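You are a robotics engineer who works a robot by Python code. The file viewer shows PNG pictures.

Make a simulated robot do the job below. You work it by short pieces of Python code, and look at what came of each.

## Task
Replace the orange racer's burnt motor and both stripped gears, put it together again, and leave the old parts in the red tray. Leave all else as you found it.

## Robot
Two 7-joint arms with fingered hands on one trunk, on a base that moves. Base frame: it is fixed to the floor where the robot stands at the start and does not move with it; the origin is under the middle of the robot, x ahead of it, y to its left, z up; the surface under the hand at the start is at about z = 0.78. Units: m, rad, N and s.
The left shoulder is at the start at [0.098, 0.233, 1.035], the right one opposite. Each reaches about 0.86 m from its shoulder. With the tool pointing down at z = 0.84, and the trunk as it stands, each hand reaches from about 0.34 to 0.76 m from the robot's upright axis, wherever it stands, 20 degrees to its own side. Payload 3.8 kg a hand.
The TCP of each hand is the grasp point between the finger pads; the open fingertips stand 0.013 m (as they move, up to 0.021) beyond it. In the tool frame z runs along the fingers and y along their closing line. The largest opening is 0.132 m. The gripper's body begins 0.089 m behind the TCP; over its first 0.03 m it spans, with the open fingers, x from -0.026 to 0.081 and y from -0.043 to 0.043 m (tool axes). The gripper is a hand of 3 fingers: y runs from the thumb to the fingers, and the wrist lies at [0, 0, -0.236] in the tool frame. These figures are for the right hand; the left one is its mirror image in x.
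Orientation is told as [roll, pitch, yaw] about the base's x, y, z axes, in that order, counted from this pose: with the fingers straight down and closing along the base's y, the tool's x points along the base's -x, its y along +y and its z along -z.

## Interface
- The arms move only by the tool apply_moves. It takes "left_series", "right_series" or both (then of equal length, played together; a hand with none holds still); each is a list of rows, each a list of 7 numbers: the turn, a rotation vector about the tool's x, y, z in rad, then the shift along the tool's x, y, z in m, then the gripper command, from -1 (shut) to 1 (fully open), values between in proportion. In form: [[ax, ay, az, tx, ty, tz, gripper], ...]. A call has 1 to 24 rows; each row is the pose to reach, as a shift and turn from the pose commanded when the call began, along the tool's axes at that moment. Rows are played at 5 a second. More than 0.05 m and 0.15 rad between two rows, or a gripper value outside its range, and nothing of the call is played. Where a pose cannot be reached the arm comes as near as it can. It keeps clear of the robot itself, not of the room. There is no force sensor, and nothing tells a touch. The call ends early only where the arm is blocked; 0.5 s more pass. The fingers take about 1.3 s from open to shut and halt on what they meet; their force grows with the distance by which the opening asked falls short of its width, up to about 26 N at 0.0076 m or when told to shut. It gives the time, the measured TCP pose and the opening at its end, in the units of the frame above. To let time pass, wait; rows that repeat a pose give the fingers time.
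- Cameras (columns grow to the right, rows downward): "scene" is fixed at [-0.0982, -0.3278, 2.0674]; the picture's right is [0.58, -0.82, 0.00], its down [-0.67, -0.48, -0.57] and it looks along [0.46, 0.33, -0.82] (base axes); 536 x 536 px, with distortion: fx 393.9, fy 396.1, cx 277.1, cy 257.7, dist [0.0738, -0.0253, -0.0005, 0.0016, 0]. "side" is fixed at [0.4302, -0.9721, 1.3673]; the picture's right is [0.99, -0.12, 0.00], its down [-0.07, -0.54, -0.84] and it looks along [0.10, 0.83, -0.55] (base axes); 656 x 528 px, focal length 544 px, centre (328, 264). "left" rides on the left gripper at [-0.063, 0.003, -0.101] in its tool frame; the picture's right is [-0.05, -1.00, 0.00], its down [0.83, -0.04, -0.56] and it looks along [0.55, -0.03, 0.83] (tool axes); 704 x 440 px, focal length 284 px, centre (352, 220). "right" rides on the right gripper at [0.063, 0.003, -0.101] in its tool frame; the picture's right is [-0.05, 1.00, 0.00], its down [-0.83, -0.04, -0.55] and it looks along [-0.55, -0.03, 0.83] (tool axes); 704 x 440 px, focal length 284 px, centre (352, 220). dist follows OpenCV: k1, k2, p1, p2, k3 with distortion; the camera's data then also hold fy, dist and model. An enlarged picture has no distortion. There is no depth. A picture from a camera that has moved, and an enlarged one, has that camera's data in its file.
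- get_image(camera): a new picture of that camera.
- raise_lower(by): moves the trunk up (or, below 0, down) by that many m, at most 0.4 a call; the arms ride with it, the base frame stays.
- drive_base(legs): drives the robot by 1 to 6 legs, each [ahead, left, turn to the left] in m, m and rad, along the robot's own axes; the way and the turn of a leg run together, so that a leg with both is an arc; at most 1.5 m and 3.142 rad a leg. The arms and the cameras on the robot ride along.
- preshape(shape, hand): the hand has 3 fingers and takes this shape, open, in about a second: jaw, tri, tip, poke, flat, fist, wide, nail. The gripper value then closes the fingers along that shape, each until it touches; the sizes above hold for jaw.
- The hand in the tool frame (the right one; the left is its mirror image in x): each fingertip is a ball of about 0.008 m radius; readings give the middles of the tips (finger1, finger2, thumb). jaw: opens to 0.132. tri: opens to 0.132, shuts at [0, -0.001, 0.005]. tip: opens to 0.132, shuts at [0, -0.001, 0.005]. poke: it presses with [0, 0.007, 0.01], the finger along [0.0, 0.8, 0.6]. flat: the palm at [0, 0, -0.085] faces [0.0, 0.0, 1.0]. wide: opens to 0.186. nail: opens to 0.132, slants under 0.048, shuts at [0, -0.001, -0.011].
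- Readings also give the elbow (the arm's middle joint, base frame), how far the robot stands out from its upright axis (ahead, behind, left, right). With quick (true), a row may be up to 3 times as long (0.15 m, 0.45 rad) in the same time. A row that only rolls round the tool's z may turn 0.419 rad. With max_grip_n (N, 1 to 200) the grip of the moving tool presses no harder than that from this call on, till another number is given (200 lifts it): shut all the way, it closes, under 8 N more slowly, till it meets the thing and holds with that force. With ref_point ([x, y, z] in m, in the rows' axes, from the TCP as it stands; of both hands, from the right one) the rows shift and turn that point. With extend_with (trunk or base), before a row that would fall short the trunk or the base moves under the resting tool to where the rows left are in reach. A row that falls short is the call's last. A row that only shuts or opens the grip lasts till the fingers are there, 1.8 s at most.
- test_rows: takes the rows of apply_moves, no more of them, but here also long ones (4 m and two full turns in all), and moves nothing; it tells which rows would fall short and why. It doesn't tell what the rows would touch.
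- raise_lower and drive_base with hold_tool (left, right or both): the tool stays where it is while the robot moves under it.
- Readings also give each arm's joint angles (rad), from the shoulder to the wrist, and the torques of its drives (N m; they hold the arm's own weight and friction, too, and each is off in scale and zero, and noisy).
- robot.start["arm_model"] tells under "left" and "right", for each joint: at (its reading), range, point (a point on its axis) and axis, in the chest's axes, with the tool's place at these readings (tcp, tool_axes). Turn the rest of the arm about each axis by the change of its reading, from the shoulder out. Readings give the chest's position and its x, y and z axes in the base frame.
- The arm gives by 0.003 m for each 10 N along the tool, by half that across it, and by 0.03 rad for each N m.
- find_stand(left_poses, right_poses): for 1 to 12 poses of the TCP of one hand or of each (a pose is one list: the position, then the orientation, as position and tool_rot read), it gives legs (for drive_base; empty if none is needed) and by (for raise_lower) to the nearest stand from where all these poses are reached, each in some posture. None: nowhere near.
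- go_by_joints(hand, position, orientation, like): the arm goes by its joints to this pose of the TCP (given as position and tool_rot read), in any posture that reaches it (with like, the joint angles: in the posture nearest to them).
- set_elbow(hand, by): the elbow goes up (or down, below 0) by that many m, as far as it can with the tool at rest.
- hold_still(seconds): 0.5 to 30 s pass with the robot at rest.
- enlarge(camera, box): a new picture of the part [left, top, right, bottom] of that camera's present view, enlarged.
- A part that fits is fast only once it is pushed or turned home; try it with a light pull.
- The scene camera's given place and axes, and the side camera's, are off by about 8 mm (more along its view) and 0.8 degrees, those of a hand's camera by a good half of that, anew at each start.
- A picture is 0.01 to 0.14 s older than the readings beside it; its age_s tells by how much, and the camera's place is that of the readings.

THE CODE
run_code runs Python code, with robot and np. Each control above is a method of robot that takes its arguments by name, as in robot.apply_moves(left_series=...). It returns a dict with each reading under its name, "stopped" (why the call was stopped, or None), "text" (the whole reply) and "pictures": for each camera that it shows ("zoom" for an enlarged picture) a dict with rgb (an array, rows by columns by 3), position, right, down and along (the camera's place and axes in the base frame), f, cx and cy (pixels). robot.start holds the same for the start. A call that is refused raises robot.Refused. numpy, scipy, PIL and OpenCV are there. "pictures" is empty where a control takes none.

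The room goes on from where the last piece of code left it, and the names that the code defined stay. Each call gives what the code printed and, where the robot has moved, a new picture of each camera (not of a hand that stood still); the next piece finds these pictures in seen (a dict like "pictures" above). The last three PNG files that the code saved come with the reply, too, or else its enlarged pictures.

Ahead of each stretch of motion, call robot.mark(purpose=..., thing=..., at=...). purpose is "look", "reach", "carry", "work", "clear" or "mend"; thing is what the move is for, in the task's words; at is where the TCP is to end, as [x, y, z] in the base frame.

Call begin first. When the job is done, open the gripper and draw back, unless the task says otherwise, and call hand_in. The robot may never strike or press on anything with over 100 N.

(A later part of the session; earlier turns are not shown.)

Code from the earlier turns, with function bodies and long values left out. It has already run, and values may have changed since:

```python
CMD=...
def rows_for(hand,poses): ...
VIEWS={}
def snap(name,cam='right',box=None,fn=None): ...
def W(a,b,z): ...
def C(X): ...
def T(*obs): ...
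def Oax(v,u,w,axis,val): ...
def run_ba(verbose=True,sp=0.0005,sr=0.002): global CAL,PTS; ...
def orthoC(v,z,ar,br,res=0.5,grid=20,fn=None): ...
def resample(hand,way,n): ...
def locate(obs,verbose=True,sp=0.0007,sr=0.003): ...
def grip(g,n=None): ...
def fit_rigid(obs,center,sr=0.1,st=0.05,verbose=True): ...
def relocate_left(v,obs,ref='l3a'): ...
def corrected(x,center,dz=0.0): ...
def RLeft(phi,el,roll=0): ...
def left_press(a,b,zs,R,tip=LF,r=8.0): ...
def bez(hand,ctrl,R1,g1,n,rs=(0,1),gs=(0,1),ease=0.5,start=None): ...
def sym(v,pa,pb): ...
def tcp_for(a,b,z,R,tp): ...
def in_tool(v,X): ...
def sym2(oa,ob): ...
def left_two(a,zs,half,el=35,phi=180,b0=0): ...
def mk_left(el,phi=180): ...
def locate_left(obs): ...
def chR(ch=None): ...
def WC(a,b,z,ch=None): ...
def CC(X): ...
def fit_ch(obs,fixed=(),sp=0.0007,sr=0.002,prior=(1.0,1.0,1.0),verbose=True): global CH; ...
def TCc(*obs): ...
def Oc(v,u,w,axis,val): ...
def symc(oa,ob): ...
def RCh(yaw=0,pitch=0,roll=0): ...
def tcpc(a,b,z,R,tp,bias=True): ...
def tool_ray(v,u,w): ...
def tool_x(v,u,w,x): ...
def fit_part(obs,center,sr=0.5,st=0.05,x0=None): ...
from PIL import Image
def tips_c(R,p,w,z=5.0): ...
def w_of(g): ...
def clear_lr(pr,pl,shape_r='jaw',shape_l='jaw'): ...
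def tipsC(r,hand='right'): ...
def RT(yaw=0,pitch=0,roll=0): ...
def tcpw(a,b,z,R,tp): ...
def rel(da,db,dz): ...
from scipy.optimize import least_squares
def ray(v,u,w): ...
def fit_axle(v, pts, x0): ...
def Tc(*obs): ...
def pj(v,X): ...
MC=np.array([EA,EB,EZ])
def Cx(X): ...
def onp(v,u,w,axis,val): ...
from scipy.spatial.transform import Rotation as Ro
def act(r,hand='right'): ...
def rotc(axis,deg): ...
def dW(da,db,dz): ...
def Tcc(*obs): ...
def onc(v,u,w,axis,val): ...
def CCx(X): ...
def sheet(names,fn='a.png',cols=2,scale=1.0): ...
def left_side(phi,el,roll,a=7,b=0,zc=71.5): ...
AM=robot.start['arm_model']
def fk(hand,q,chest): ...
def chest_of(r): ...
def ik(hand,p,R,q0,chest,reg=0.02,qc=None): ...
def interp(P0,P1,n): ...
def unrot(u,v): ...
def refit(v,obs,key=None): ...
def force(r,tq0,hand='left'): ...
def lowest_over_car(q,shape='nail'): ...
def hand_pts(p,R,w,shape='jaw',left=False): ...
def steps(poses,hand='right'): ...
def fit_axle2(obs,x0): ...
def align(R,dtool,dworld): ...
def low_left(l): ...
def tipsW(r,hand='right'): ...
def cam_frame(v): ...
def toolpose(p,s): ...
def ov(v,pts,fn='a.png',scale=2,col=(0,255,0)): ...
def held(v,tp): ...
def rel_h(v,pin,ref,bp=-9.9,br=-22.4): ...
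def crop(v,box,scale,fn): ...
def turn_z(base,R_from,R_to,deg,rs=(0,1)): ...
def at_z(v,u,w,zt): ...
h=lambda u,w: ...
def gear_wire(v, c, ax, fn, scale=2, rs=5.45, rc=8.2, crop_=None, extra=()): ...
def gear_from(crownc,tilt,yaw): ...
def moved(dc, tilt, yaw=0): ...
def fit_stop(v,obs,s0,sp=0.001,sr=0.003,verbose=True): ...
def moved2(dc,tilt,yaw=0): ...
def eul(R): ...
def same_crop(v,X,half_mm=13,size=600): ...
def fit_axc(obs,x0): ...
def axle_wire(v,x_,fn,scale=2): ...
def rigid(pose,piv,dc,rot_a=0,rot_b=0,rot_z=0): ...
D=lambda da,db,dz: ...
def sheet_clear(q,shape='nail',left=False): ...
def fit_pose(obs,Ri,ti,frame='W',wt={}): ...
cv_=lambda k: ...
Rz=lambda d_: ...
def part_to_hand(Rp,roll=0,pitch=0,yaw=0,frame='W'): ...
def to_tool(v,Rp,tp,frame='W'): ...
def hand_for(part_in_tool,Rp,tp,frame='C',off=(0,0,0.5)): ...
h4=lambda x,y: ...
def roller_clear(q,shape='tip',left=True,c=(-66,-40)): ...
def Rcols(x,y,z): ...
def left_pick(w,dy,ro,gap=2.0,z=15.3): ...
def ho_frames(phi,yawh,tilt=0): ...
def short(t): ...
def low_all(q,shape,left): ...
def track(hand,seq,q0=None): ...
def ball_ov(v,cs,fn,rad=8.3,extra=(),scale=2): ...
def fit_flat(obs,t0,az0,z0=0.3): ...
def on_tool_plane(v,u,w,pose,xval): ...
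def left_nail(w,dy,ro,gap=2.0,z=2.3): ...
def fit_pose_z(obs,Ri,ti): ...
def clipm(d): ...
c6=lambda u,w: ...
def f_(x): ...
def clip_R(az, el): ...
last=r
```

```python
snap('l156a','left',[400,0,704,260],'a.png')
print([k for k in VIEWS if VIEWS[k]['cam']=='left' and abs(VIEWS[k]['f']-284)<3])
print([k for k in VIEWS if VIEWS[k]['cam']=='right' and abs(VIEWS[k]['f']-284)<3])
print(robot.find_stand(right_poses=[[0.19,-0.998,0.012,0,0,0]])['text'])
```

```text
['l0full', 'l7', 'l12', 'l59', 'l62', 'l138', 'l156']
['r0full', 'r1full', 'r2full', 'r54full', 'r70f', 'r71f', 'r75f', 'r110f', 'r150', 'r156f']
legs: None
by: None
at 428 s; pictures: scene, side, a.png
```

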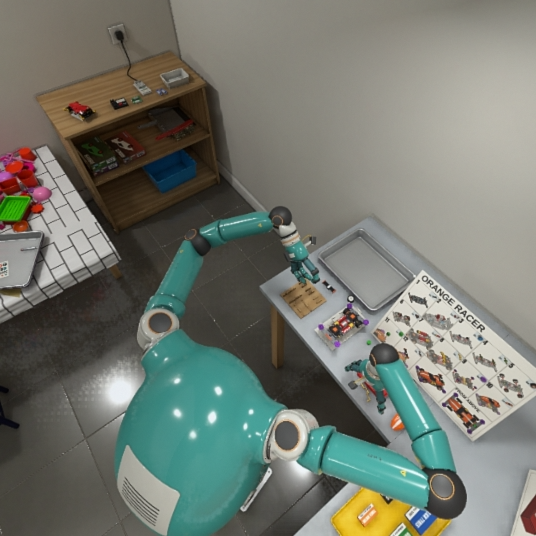

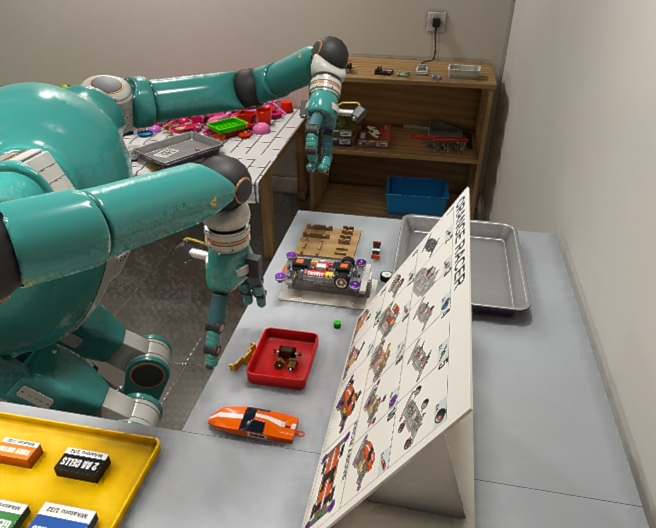

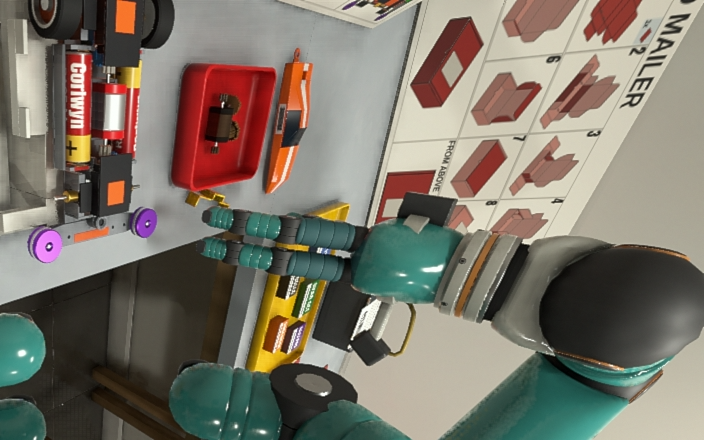

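```python
def fs(pose,hand='right'):
    r_=robot.find_stand(**{hand+'_poses':[pose]}); return r_['legs'],r_['by']
for z in (0.012,0.06,0.12,0.2):
    for x in (0.4,0.7):
        for pit in (0,-0.6):
            print(z,x,pit,fs([x,-0.25,z,0,pit,0]))
print(AM['right'])
```

```text
0.012 0.4 0 ([[0.075, 0.0, 0.0]], -0.3)
0.012 0.4 -0.6 ([], -0.3)
0.012 0.7 0 ([[0.15, -0.075, 0.0], [0.0, 0.0, 0.524]], -0.3)
0.012 0.7 -0.6 ([[0.15, -0.075, 0.0], [0.0, 0.0, 0.262]], -0.3)
0.06 0.4 0 ([], -0.3)
0.06 0.4 -0.6 ([], -0.3)
0.06 0.7 0 ([[0.15, -0.075, 0.0], [0.0, 0.0, 0.524]], -0.3)
0.06 0.7 -0.6 ([[0.15, -0.075, 0.0], [0.0, 0.0, 0.262]], -0.3)
0.12 0.4 0 ([], -0.3)
0.12 0.4 -0.6 ([], -0.3)
0.12 0.7 0 ([[0.15, 0.0, 0.0], [0.0, 0.0, 0.262]], -0.3)
0.12 0.7 -0.6 ([[0.15, 0.0, 0.0]], -0.3)
0.2 0.4 0 ([], -0.2)
0.2 0.4 -0.6 ([], -0.2)
0.2 0.7 0 ([[0.15, 0.0, 0.0]], -0.3)
0.2 0.7 -0.6 ([[0.075, 0.0, 0.0]], -0.3)
{'at': [1.62979, 1.58668, -0.31224, 2.26648, 2.15758, -2.0101, -0.2913], 'range': [[-1.15192, 2.96706], [-0.40143, 2.56563], [-2.56563, 2.56563], [0.03491, 2.51327], [-2.86234, 2.86234], [-2.00713, 2.00713], [-3.00197, 3.00197]], 'point': [[0.02, -0.1739, 0.0], [0.0404, -0.2365, 0.0206], [0.0674, -0.3248, 0.0496], [0.1376, -0.5197, 0.1438], [0.1489, -0.4509, 0.215], [0.1496, -0.2754, 0.3158], [0.1779, -0.2754, 0.2686]], 'axis': [[0.0, -0.9553, 0.2955], [0.0589, -0.295, -0.9537], [0.2798, -0.9122, 0.2994], [-0.93, -0.1801, 0.3204], [0.0036, 0.8672, 0.4979], [0.821, -0.2869, 0.4937], [0.5152, -0.0004, -0.8571]], 'slides': [False, False, False, False, False, False, False], 'tcp': [0.2714, -0.2755, 0.1132], 'tool_axes': [[-0.8571, -0.0004, -0.5152], [-0.0001, 1.0, -0.0005], [0.5152, -0.0004, -0.8571]]}
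at 428 s; pictures: scene, side
```

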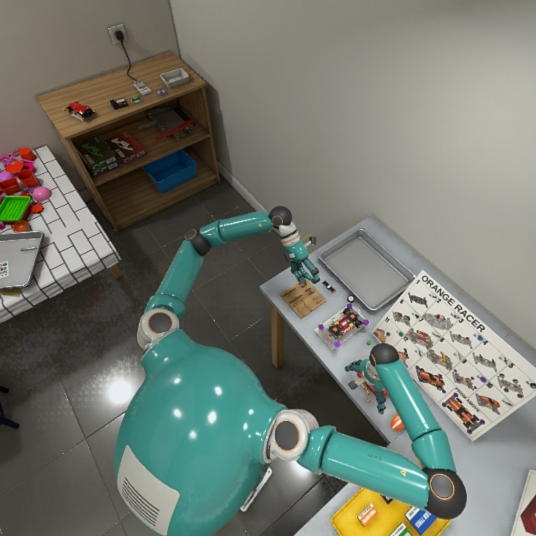

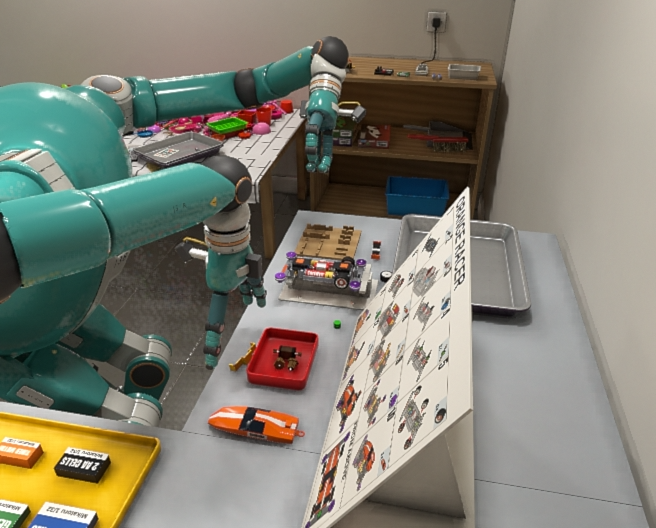

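```python
print('wheel',onp('r156w',344,236,2,-780+12.5), 'contact',onp('r156w',370,275,2,-780))
print('leg feet',onp('r156f',*h(590,165),2,-780),onp('r156f',*h(594,192),2,-780),onp('r156f',*h(1018,85),2,-780),onp('r156f',*h(1016,118),2,-780))
print('corner',onp('r156f',*h(221,314),2,0),'edge',onp('r156f',*h(30,0),2,0))
print('edge underside',onp('r156f',*h(275,290),1,-366),onp('r156f',*h(100,0),1,-366))
for v in ('r0full','r54full','r70f','r71f','r75f','r110f','l0full','l7','l12','l59','l62','l138'): print(v,np.round(C(VIEWS[v]['position'])),np.round(MC@VIEWS[v]['along'],2))
ims=['r54full','r70f','r71f','r75f','r110f','l0full','l7','l12']
S_=Image.new('RGB',(1408,1760))
for i,v in enumerate(ims): S_.paste(Image.fromarray((255*(VIEWS[v]['rgb']/255.)**0.7).astype(np.uint8)),((i%2)*704,(i//2)*440))
S_.save('a.png')
print(W(0,0,0),MC)
```

```text
wheel [ -65.9 -911.1 -767.5] contact [ -54.3 -919.3 -780. ]
leg feet [-100.9 -389.5 -780. ] [ -63.2 -393.4 -780. ] [-104.3  236.5 -780. ] [ -62.7  238.8 -780. ]
corner [-136.  -357.6    0. ] edge [-214.4 -355.8    0. ]
edge underside [-133.8 -366.   -36.2] [-219.4 -366.   -32.4]
r0full [-203. -192.  304.] [ 0.54  0.14 -0.83]
r54full [ -43. -185.  104.] [ 0.03  0.56 -0.83]
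r70f [-100.   -2.  163.] [ 0.58  0.01 -0.82]
r71f [ -46. -136.  106.] [ 0.03  0.55 -0.83]
r75f [ -48. -196.   99.] [ 0.76 -0.12 -0.64]
r110f [ 30. -11. 161.] [-0.56  0.16 -0.81]
l0full [  2. 228. 333.] [-0.52 -0.2  -0.83]
l7 [-24. 428. 300.] [ 0.03 -0.56 -0.83]
l12 [-111.   22.  103.] [ 0.99 -0.15 -0.02]
l59 [-117.   12.   88.] [ 0.99 -0.11 -0.03]
l62 [-186.   45.  133.] [ 0.97 -0.23 -0.08]
l138 [-182.  158.  249.] [-0.39  0.11 -0.92]
[ 0.5307 -0.1507  0.78  ] [[ 0.9538 -0.3003  0.    ]
 [ 0.3003  0.9538  0.    ]
 [ 0.      0.      1.    ]]
at 428 s; pictures: a.png
```

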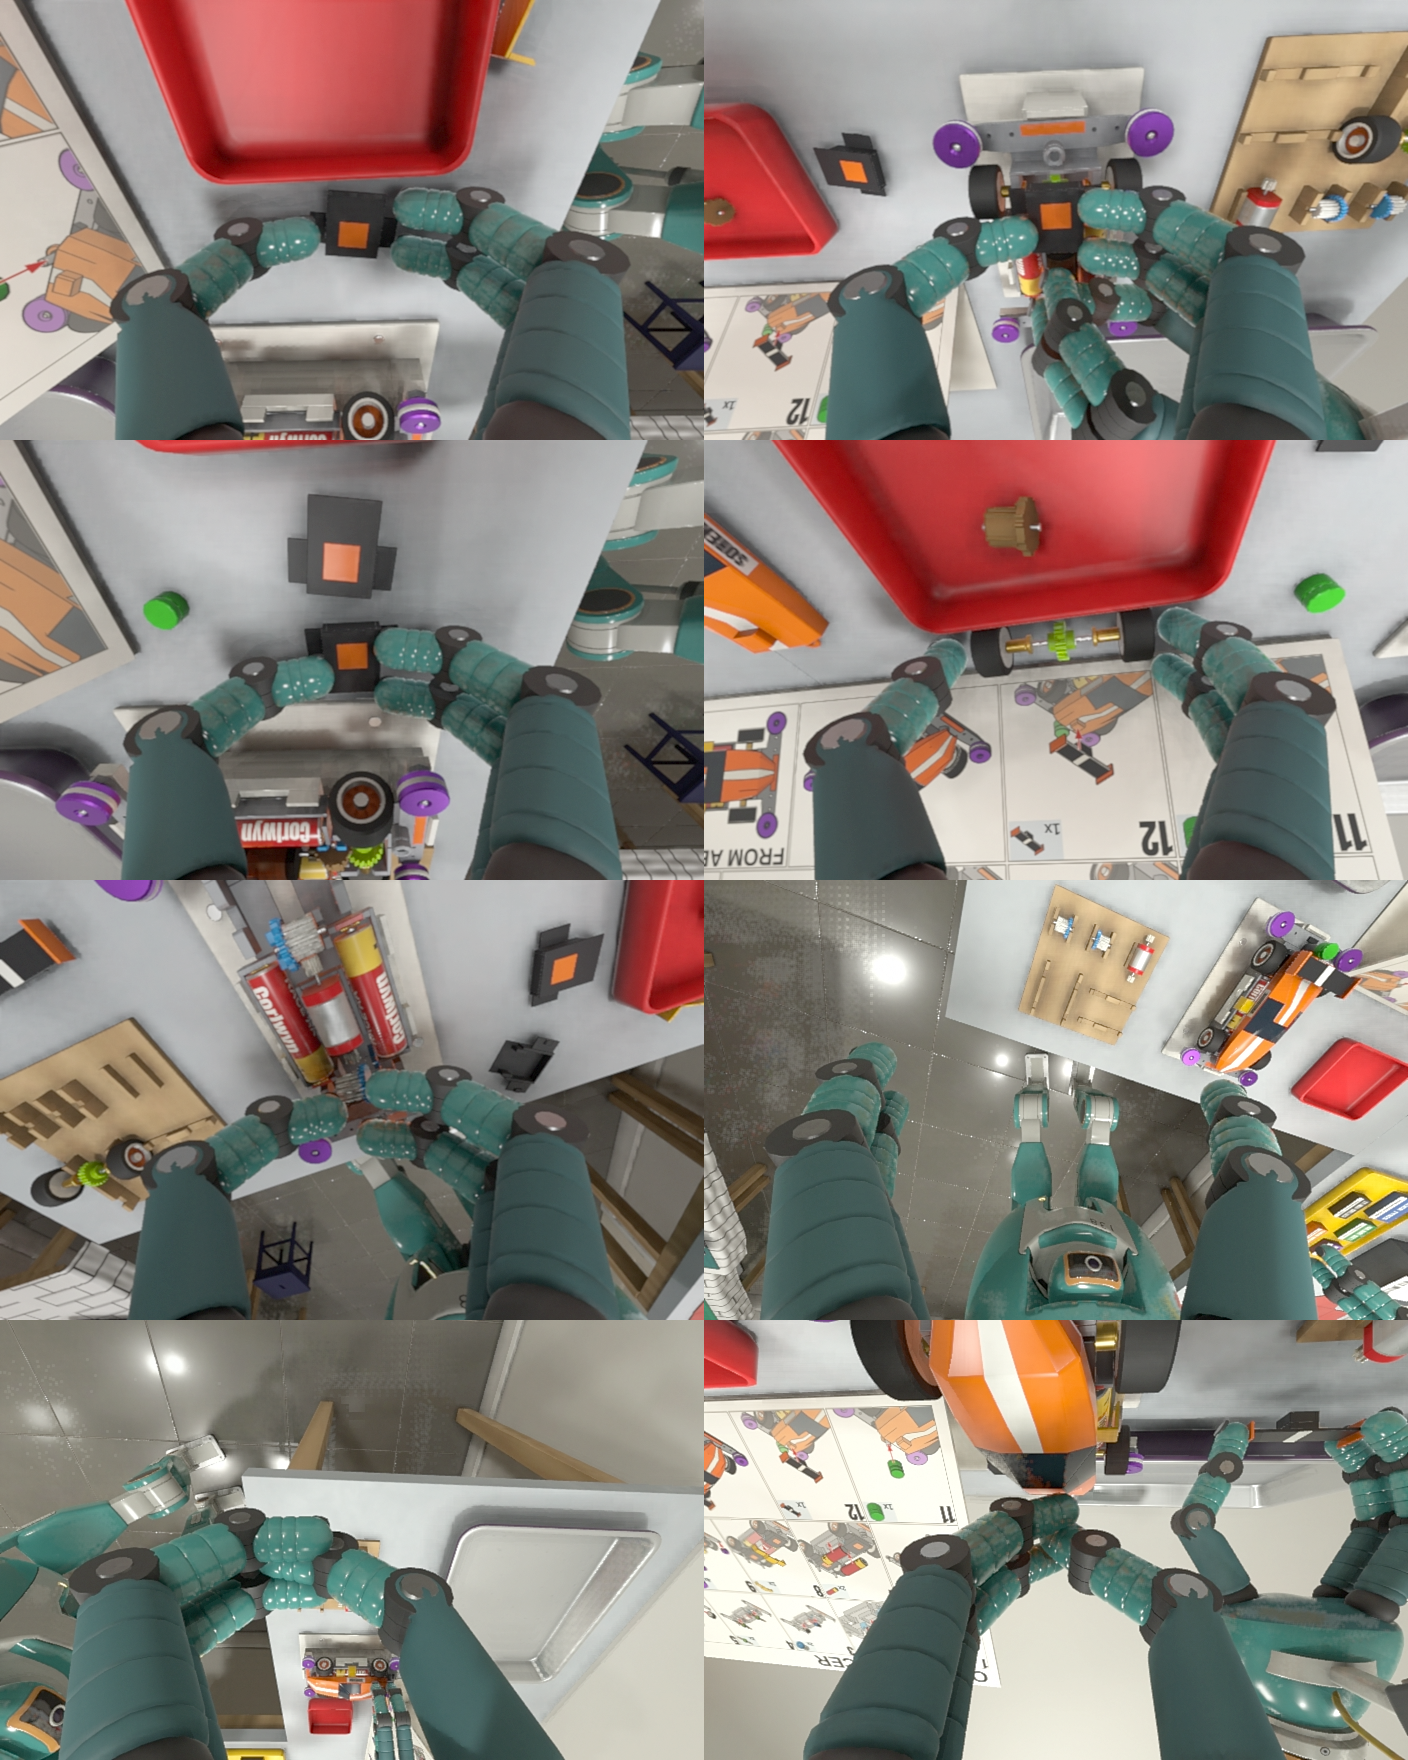

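```python
gam=lambda a,g=0.55:Image.fromarray((255*(a/255.)**g).astype(np.uint8))
snap('l156b','left',[320,130,520,260]); gam(VIEWS['l156b']['rgb']).resize((1408,880),Image.LANCZOS).save('a.png')
gam(VIEWS['r110f']['rgb']).crop((480,150,704,440)).resize((896,1160),Image.LANCZOS).save('b.png')
snap('r156y','right',[0,0,400,250]); gam(VIEWS['r156y']['rgb']).resize((1408,880),Image.LANCZOS).save('c.png')
```

```text
at 428 s; pictures: a.png, b.png, c.png
```

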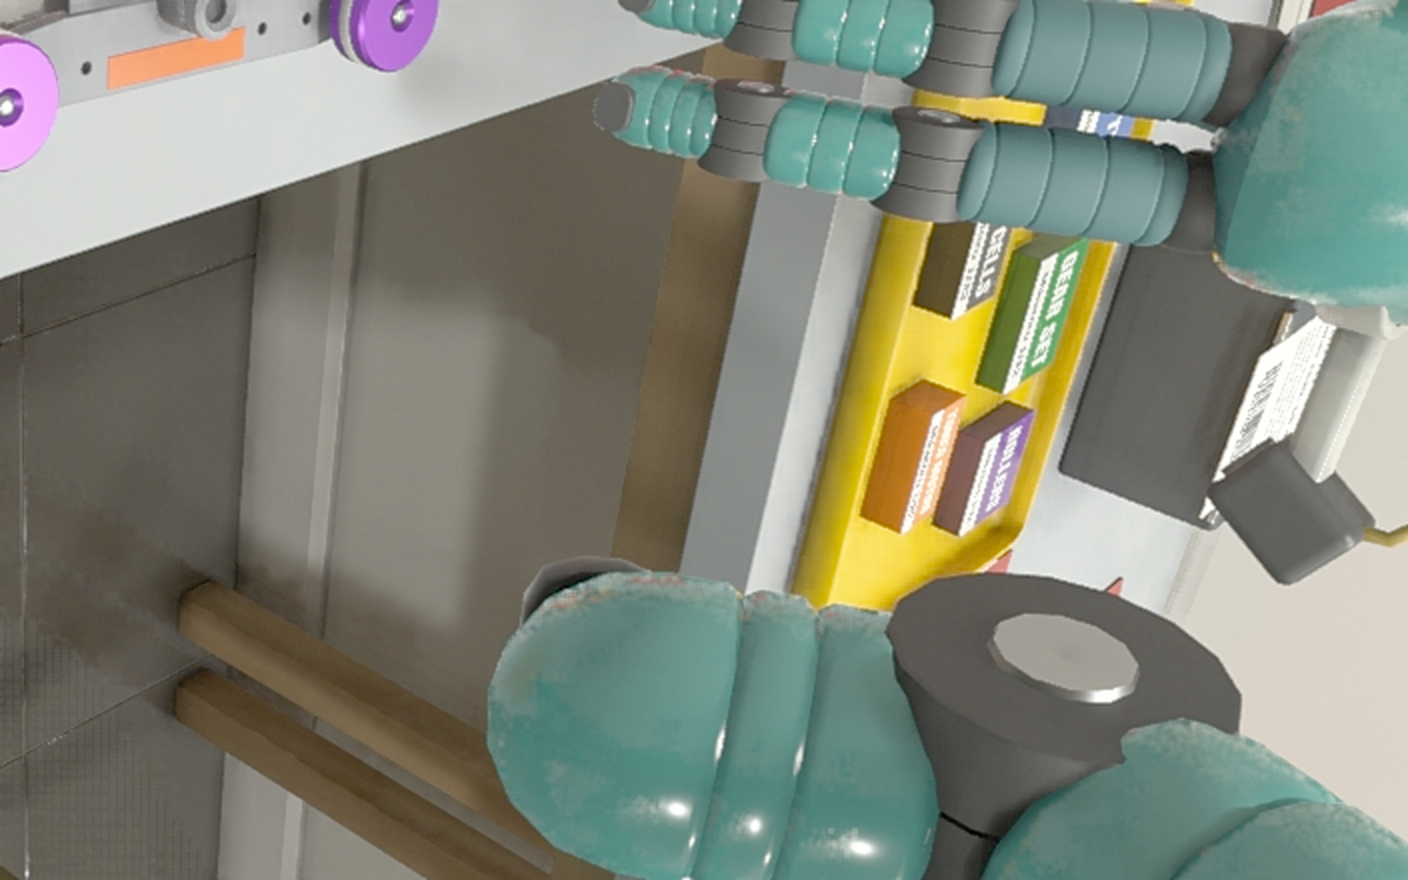

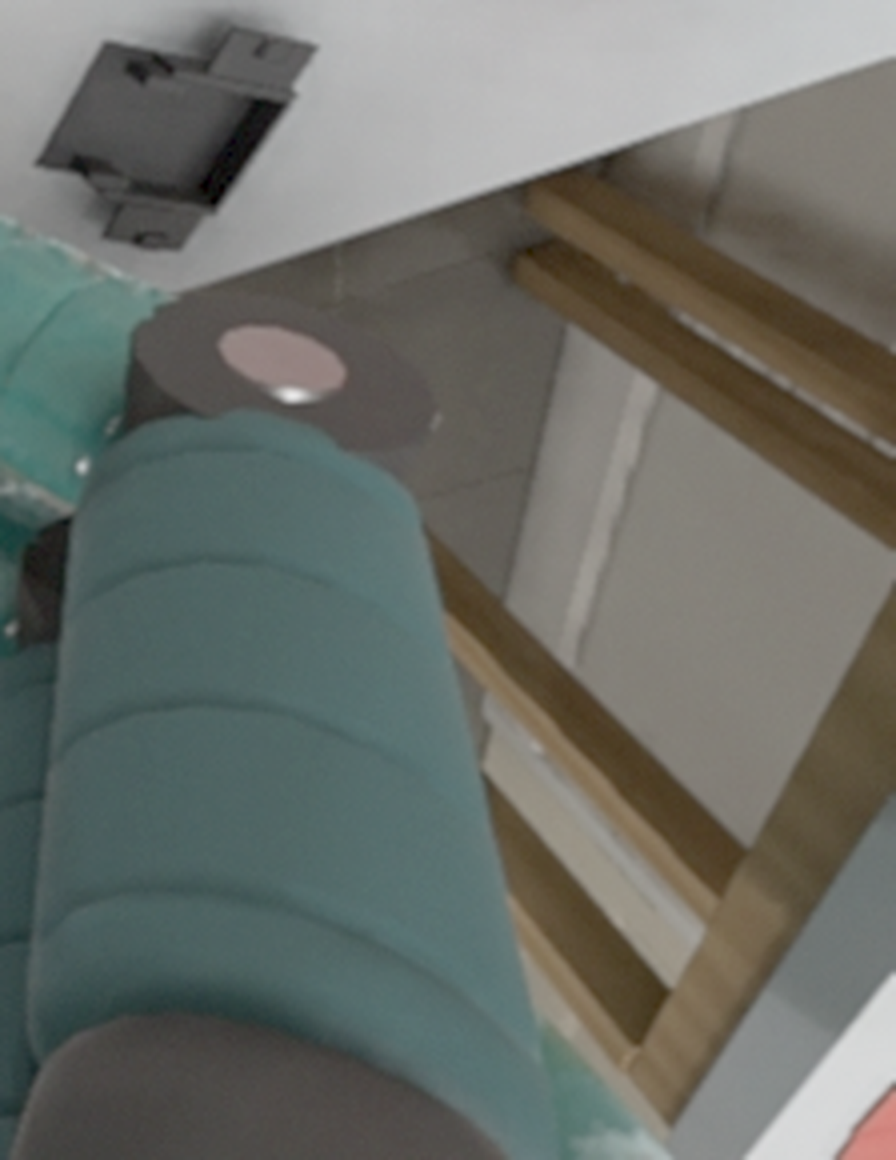

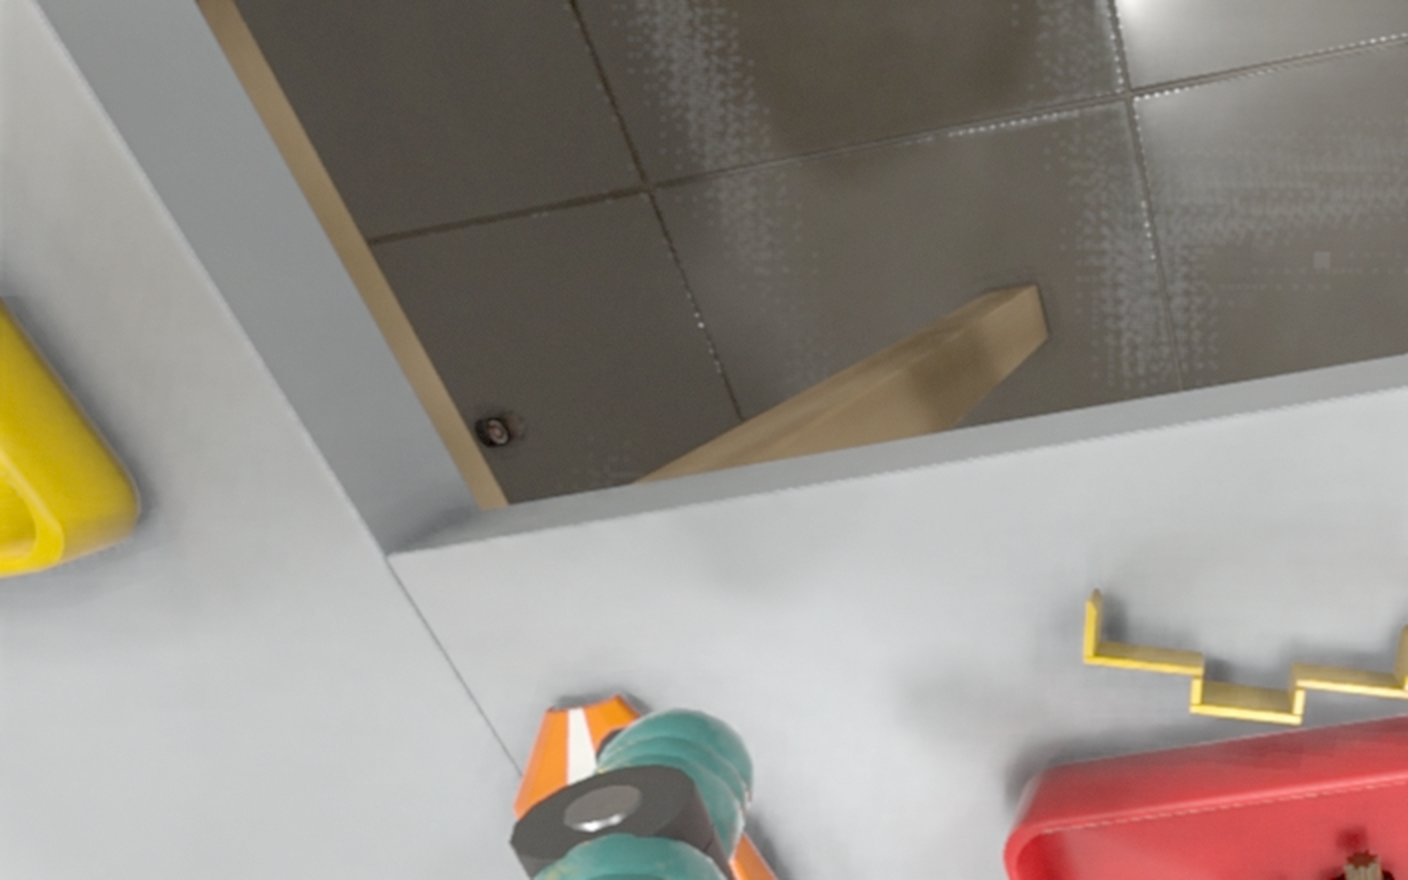

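```python
f_=lambda u,w:onp('l156b',*h(u,w),2,-780)
print('wall base',f_(258,200),f_(237,560),f_(220,860))
print('leg1',f_(181,598),f_(180,632),f_(207,580),'leg2',f_(178,685),f_(176,716),f_(205,668))
print('top edge',onp('l156b',*h(838,200),2,0),onp('l156b',*h(748,590),2,0))
print('slab under',onp('l156b',*h(760,185),1,-357),onp('l156b',*h(682,570),1,-357))
for bb in (-380,-395,-410): print('apron',bb,onp('l156b',*h(683,170),1,bb),onp('l156b',*h(612,555),1,bb),onp('r156y',*h(235,0),1,bb),onp('r156y',*h(507,503),1,bb))
c4=lambda u,w:(480+u/4-0.5,150+w/4-0.5)
g_=lambda u,w:onp('r110f',*c4(u,w),2,-780)
print('r110f legs',g_(530,190),g_(515,265),'wall',g_(565,325),g_(505,600))
print('near leg top', onp('r110f',*c4(720,915),1,-390),onp('r110f',*c4(630,1060),1,-390),onp('r110f',*c4(440,610),1,-390),onp('r110f',*c4(512,905),1,-390), 'end',onp('r110f',*c4(668,1130),1,-357))
print('robot axis',C(np.array([0,0,0.78])))
```

```text
wall base [-583.9 -908.6 -780. ] [-936.  -909.5 -780. ] [-1303.   -911.2  -780. ]
leg1 [-948.1 -838.4 -780. ] [-985.8 -839.  -780. ] [-942.2 -871.  -780. ] leg2 [-1046.   -839.3  -780. ] [-1081.8  -838.4  -780. ] [-1042.7  -874.4  -780. ]
top edge [-202.5 -341.5    0. ] [-346.  -342.7    0. ]
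slab under [-212.2 -357.   -35.4] [-360.2 -357.   -34.2]
apron -380 [-225.3 -380.   -78.2] [-383.7 -380.   -77.8] [-224.8 -380.   -62.7] [-129.8 -380.   -61.4]
apron -395 [-231.4 -395.   -87. ] [-393.9 -395.   -86.7] [-229.2 -395.   -82. ] [-126.4 -395.   -80.6]
apron -410 [-237.5 -410.   -95.9] [-404.1 -410.   -95.5] [-233.6 -410.  -101.3] [-123.  -410.   -99.8]
r110f legs [-968.6 -902.5 -780. ] [-1074.2  -901.7  -780. ] wall [-1200.8  -974.4  -780. ] [-1750.4  -979.7  -780. ]
near leg top [-735.5 -390.   -61.2] [-944.6 -390.   -64.5] [-726.6 -390.  -242.9] [-935.7 -390.  -152.4] end [-879.4 -357.   -17.4]
robot axis [-551.5  -15.7    0. ]
at 428 s; pictures: none, as the robot has not moved
```

```python
def probe(p,zdir,hand='right',xdir=None):
    z=np.array(zdir,float); z/=np.linalg.norm(z)
    Rc_=CMD[hand][1]; ax=np.cross(Rc_[:,2],z); an=np.arcsin(min(1,np.linalg.norm(ax)))
    R_=Ro.from_rotvec(ax/np.linalg.norm(ax)*an).as_matrix()@Rc_
    return robot.test_rows(**{hand+'_series':rows_for(hand,[(np.array(p),R_,1.0)])})['text']
S0=np.array([0.12,-0.233,0.71])
for d in ((0.5,0),(0.6,0),(0.7,0),(0,-0.45),(0,-0.55),(0,-0.65)):
    p=np.array([S0[0]+d[0],S0[1]+d[1],0.015]); print(d,probe(p,p-S0)); print()
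```

```text
(0.5, 0) right hand would fall short: row 1 (row 1: the arm is stretched; short by 0.288 m and 0.209 rad; the last pose is in reach with the trunk moved by -0.3 m; with extend_with the robot looks for a place from which the rows are in reach)
right fingertips at the last pose, as now bent (base frame): [[0.639, -0.161, 0.023], [0.657, -0.17, 0.036], [0.598, -0.302, -0.005]]

(0.6, 0) right hand would fall short: row 1 (row 1: the arm is stretched; short by 0.342 m and 0.279 rad; no clear posture reaches the last pose from here; it does with the base 0.2 m ahead and 0.0 to the left and the trunk moved by -0.3; with extend_with the robot looks for a place from which the rows are in reach)
right fingertips at the last pose, as now bent (base frame): [[0.738, -0.161, 0.025], [0.755, -0.17, 0.039], [0.7, -0.302, -0.007]]

(0.7, 0) right hand would fall short: row 1 (row 1: the arm is stretched; short by 0.396 m and 0.332 rad; no clear posture reaches the last pose from here; it does with the base 0.3 m ahead and 0.0 to the left and the trunk moved by -0.3; with extend_with the robot looks for a place from which the rows are in reach)
right fingertips at the last pose, as now bent (base frame): [[0.838, -0.161, 0.026], [0.853, -0.17, 0.042], [0.802, -0.301, -0.009]]

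(0, -0.45) right hand would fall short: row 1 (row 1: the arm is stretched; short by 0.253 m and 0.157 rad; the last pose is in reach with the trunk moved by -0.25 m; with extend_with the robot looks for a place from which the rows are in reach)
right fingertips at the last pose, as now bent (base frame): [[0.139, -0.625, -0.028], [0.161, -0.633, -0.023], [0.091, -0.743, 0.049]]

(0, -0.55) right hand would fall short: row 1 (row 1: the arm is stretched; short by 0.301 m and 0.209 rad; no clear posture reaches the last pose from here; it does with the base -0.141 m ahead and -0.141 to the left and the trunk moved by -0.3; with extend_with the robot looks for a place from which the rows are in reach)
right fingertips at the last pose, as now bent (base frame): [[0.139, -0.73, -0.034], [0.161, -0.737, -0.028], [0.091, -0.84, 0.055]]

(0, -0.65) right hand would fall short: row 1 (row 1: joint 3 at its end (1 is at the shoulder); short by 0.355 m and 0.262 rad; no clear posture reaches the last pose from here; it does with the base 0.0 m ahead and -0.3 to the left and the trunk moved by -0.3; with extend_with the robot looks for a place from which the rows are in reach)
right fingertips at the last pose, as now bent (base frame): [[0.139, -0.834, -0.038], [0.161, -0.841, -0.031], [0.091, -0.937, 0.06]]
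at 428 s; pictures: scene, side
```

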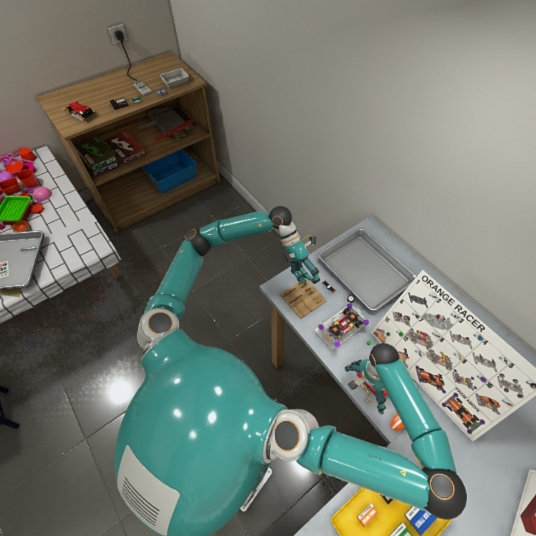

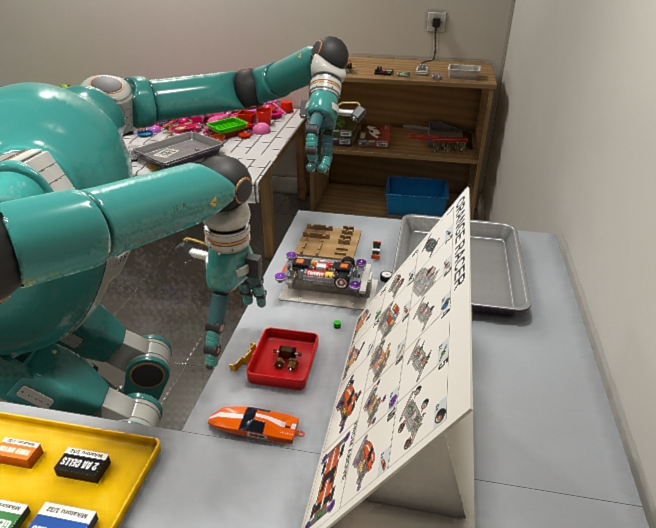

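```python
def inreach(t): return ('in reach with the trunk' in t) or t.startswith('every row') or ('another posture' in t and 'no clear' not in t)
pts_=[]
for S_0,dirn in (((0.12,-0.233,0.68),(0.6,0,-0.8)),((0.12,-0.233,0.68),(0,-0.6,-0.8)),((0.12,-0.233,0.68),(0.42,-0.42,-0.8)),((0.12,-0.233,0.68),(0.75,-0.2,-0.6)),((0.12,-0.233,0.68),(0.2,-0.75,-0.6)),((0.12,-0.233,0.68),(0.2,-0.2,-0.96))):
    d=np.array(dirn)/np.linalg.norm(dirn); lo,hi=0.7,1.0
    for _ in range(6):
        m=(lo+hi)/2; t=probe(np.array(S_0)+d*m,d)
        if inreach(t): lo=m; tl=t
        else: hi=m
    pts_.append(np.array(S_0)+d*lo); print(dirn,round(lo,3),np.round(pts_[-1],3),tl[tl.find('the last pose'):][:70])
pts_=np.array(pts_)
sol=least_squares(lambda x:np.linalg.norm(pts_-x[:3],axis=1)-x[3],[0.12,-0.233,0.68,0.86]); print(sol.x,sol.fun)
sol=least_squares(lambda x:np.linalg.norm(pts_-x[:3],axis=1)-0.858,[0.12,-0.233,0.68]); print(sol.x,sol.fun)
```

```text
(0.6, 0, -0.8) 0.864 [ 0.638 -0.233 -0.011] the last pose is in reach with the trunk moved by -0.3 m; with extend_
(0, -0.6, -0.8) 0.845 [ 0.12  -0.74   0.004] the last pose is in reach with the trunk moved by -0.3 m; with extend_
(0.42, -0.42, -0.8) 0.859 [ 0.482 -0.595 -0.01 ] the last pose is in reach with the trunk moved by -0.3 m; with extend_
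(0.75, -0.2, -0.6) 0.878 [ 0.791 -0.412  0.143] the last pose is in reach with the trunk moved by -0.3 m; with extend_
(0.2, -0.75, -0.6) 0.855 [ 0.294 -0.886  0.157] the last pose is in reach with the trunk moved by -0.3 m; with extend_
(0.2, -0.2, -0.96) 0.845 [ 0.289 -0.402 -0.131] the last pose is in reach with the trunk moved by -0.3 m; with extend_
[ 0.1589 -0.2356  0.7059  0.8636] [-0.0009  0.0019  0.0003  0.0012 -0.0018 -0.0007]
[ 0.1613 -0.2383  0.7009] [-0.0008  0.0021 -0.0002  0.0013 -0.0017 -0.0007]
at 428 s; pictures: scene, side
```

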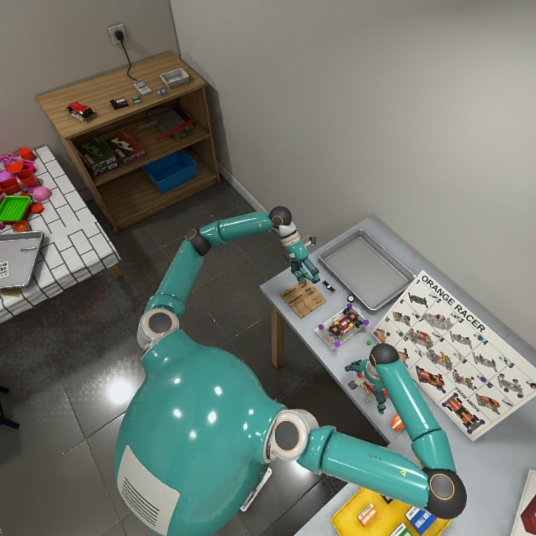

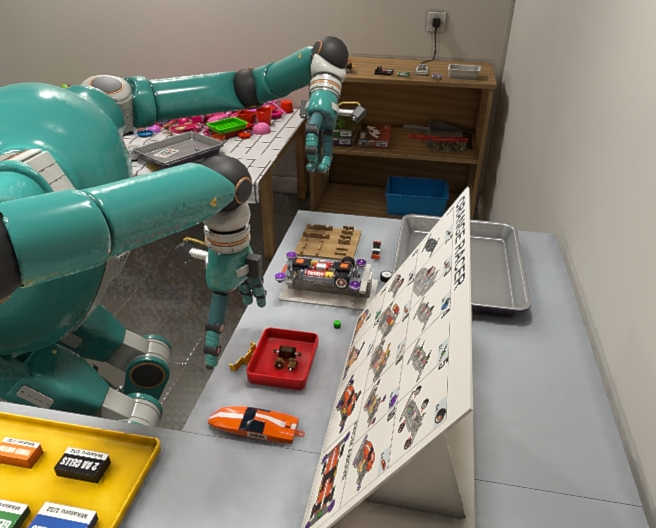

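```python
snap('c157a','scene',[30,40,230,240]); gam(VIEWS['c157a']['rgb'],0.7).resize((1072,1072),Image.LANCZOS).save('a.png')
snap('s157a','side',[300,40,510,210]); gam(VIEWS['s157a']['rgb'],0.7).resize((1312,1056),Image.LANCZOS).save('b.png')
snap('l157a','left',[420,0,704,300]); gam(VIEWS['l157a']['rgb'],0.8).save('c.png')
```

```text
at 428 s; pictures: a.png, b.png, c.png
```

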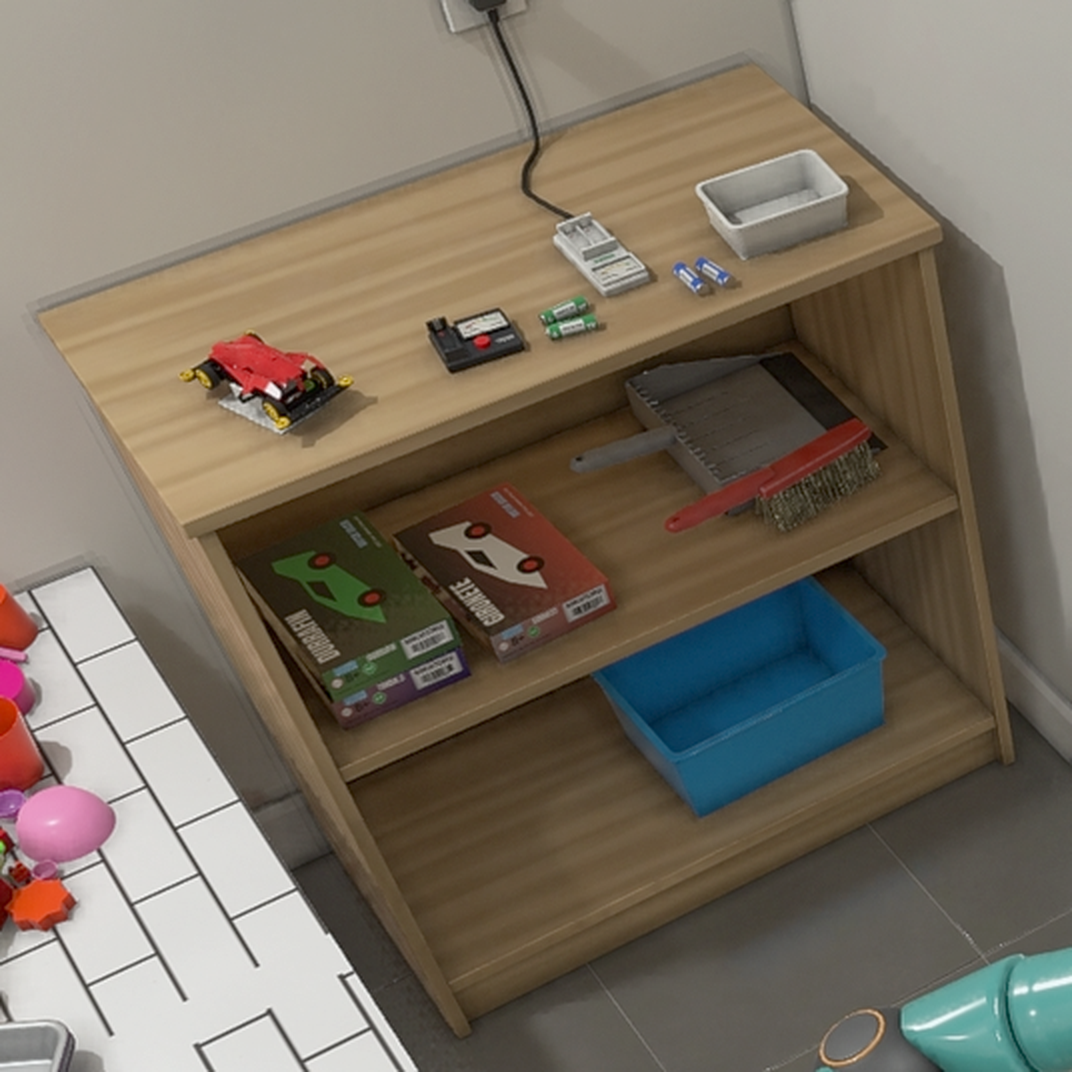

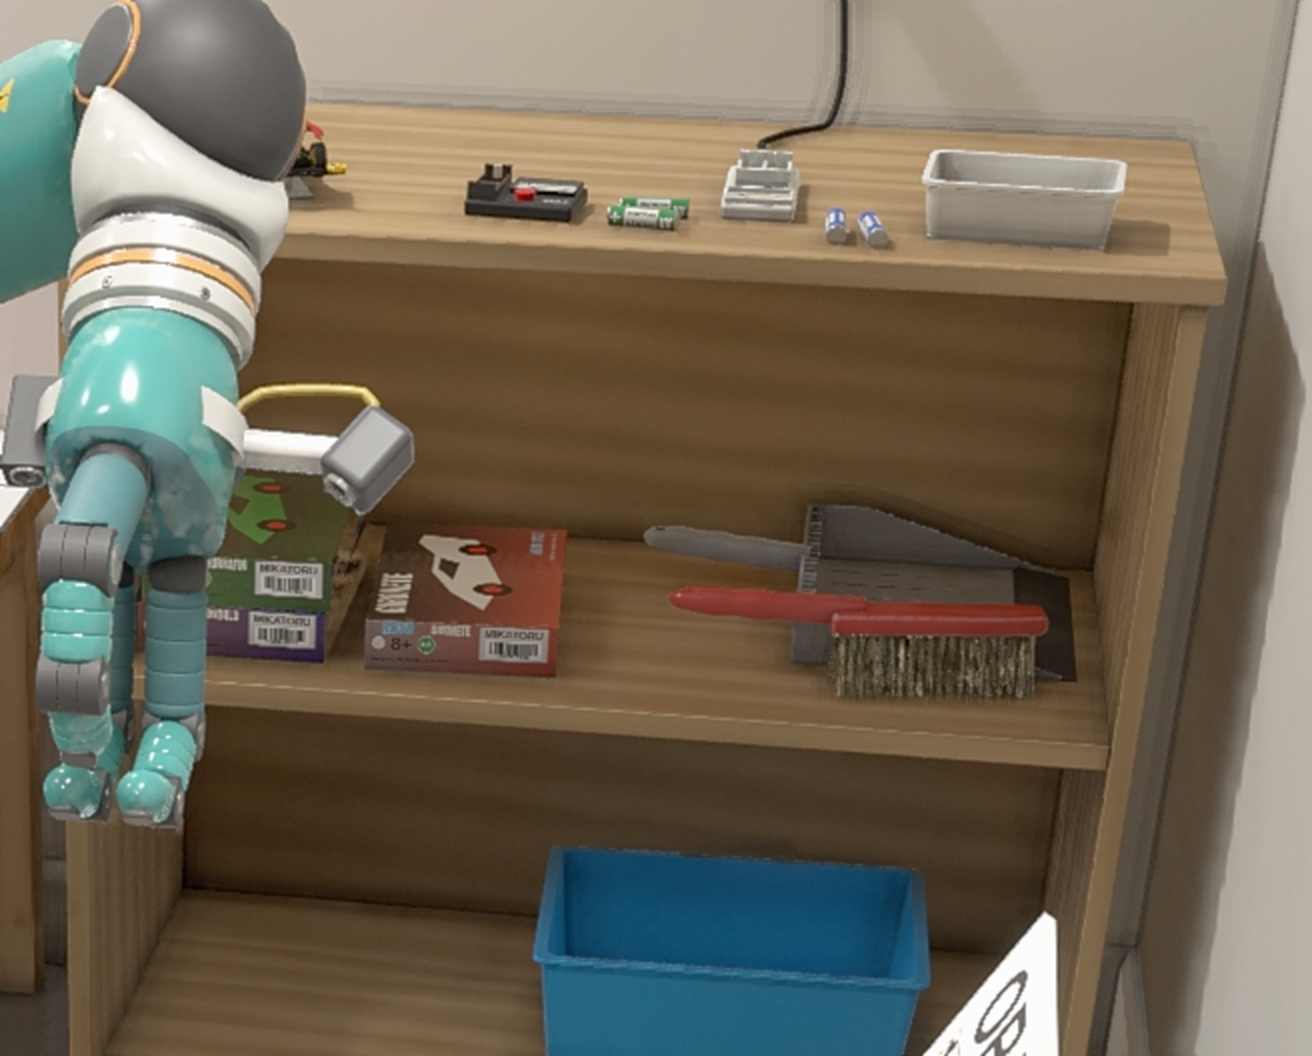

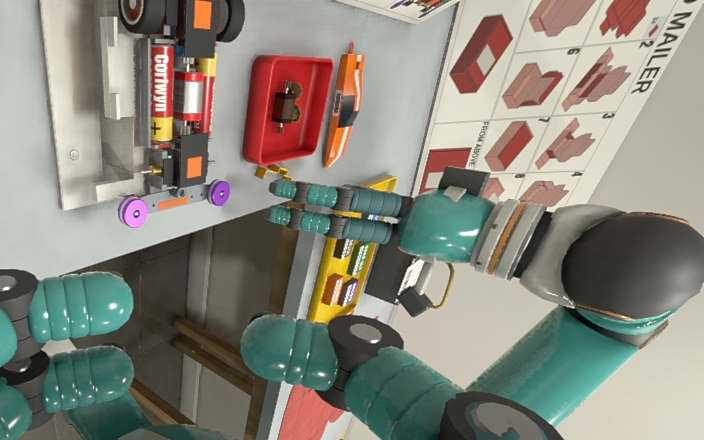

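```python
sc=lambda u,w:('c157a',*h(u,w)); sd=lambda u,w:('s157a',*h(u,w))
print(VIEWS['c157a']['rgb'].shape,VIEWS['s157a']['rgb'].shape)
for n,a_,b_ in (('brush handle end',(667,526),(668,598)),('brush head end',(868,427),(1048,619)),('head start',(757,493),(833,621)),('bristle near-left bottom',(781,530),(838,697)),('bristle near-right bottom',(880,480),(1035,697)),
  ('pan handle end',(571,465),(644,535)),('top front right',(941,224),(1226,281)),('top back right',(756,63),(1192,142)),('mid front right',(956,494),(1109,746)),('red box front right top',(610,580),(557,630)),('red box front left top',(487,637),(366,622)),('red box front right bottom',(617,607),(555,675)),('pan lip near',(887,448),(1077,680))):
    print(n,Tc(sc(*a_),sd(*b_)))
c25=lambda u,w:('c156f',u/2.5-0.5,w/2.5-0.5)
print('shelf feet',onp(*sc(470,1035),2,-780),onp(*sc(1013,763),2,-780))
print('table left corners',onp(*c25(649,718),2,0),onp(*c25(932,535),2,0))
print('toy table leg foot',onp(*c25(290,697),2,-780),'stool feet',onp(*c25(45,1063),2,-780),onp(*c25(20,973),2,-780))
snap('s157f','side'); 
print('toy table corner',Tc(c25(296,640),('s157f',259,172)),Tc(c25(112,366),('s157f',308,110)))
```

```text
(536, 536, 3) (528, 656, 3)
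brush handle end (array([  52.6, 1695.1, -279.4]), [4.14, 4.14])
brush head end (array([ 334.8, 1734.7, -291.9]), [1.48, 1.48])
head start (array([ 174.4, 1714.1, -298.2]), [0.27, 0.27])
bristle near-left bottom (array([ 186.1, 1703.9, -352.5]), [2.65, 2.65])
bristle near-right bottom (array([ 329.6, 1714. , -348.6]), [1.94, 1.94])
pan handle end (array([  20.9, 1886.3, -295.3]), [3.48, 3.48])
top front right (array([ 411.9, 1612.8,   -5.6]), [3.17, 3.17])
top back right (array([ 412.9, 2026.3,   -3.4]), [2.88, 2.88])
mid front right (array([ 384.7, 1632.5, -349.4]), [1.92, 1.92])
red box front right top (array([ -29.9, 1687.6, -308.4]), [3.06, 3.06])
red box front left top (array([-178.5, 1691.3, -314.4]), [2.07, 2.07])
red box front right bottom (array([ -30.7, 1690.3, -346.4]), [1.46, 1.46])
pan lip near (array([ 364.2, 1758.6, -347.4]), [0.7, 0.7])
shelf feet [-393.4 1620.  -780. ] [ 393.  1616.8 -780. ]
table left corners [-135.1  313.     0. ] [456.5 318.2   0. ]
toy table leg foot [-546.4 1297.2 -780. ] stool feet [-1278.8   792.8  -780. ] [-1266.9  1003.   -780. ]
toy table corner (array([-468.8,  974.1, -217.6]), [21.36, 21.36]) (array([-500.5, 2039.8, -289.4]), [5.49, 5.49])
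at 428 s; pictures: none, as the robot has not moved
```

```python
snap('s158','side',[272,240,392,312]); Image.fromarray(VIEWS['s158']['rgb']).resize((VIEWS['s158']['rgb'].shape[1]*2,VIEWS['s158']['rgb'].shape[0]*2),Image.LANCZOS).save('a.png')
snap('c158','scene',[310,285,380,355]); Image.fromarray(VIEWS['c158']['rgb']).resize((1072,1072),Image.LANCZOS).save('b.png')
snap('l158','left',[260,0,420,170]); Image.fromarray(VIEWS['l158']['rgb']).resize((VIEWS['l158']['rgb'].shape[1]*2,VIEWS['l158']['rgb'].shape[0]*2),Image.LANCZOS).save('c.png')
```

```text
at 428 s; pictures: a.png, b.png, c.png
```

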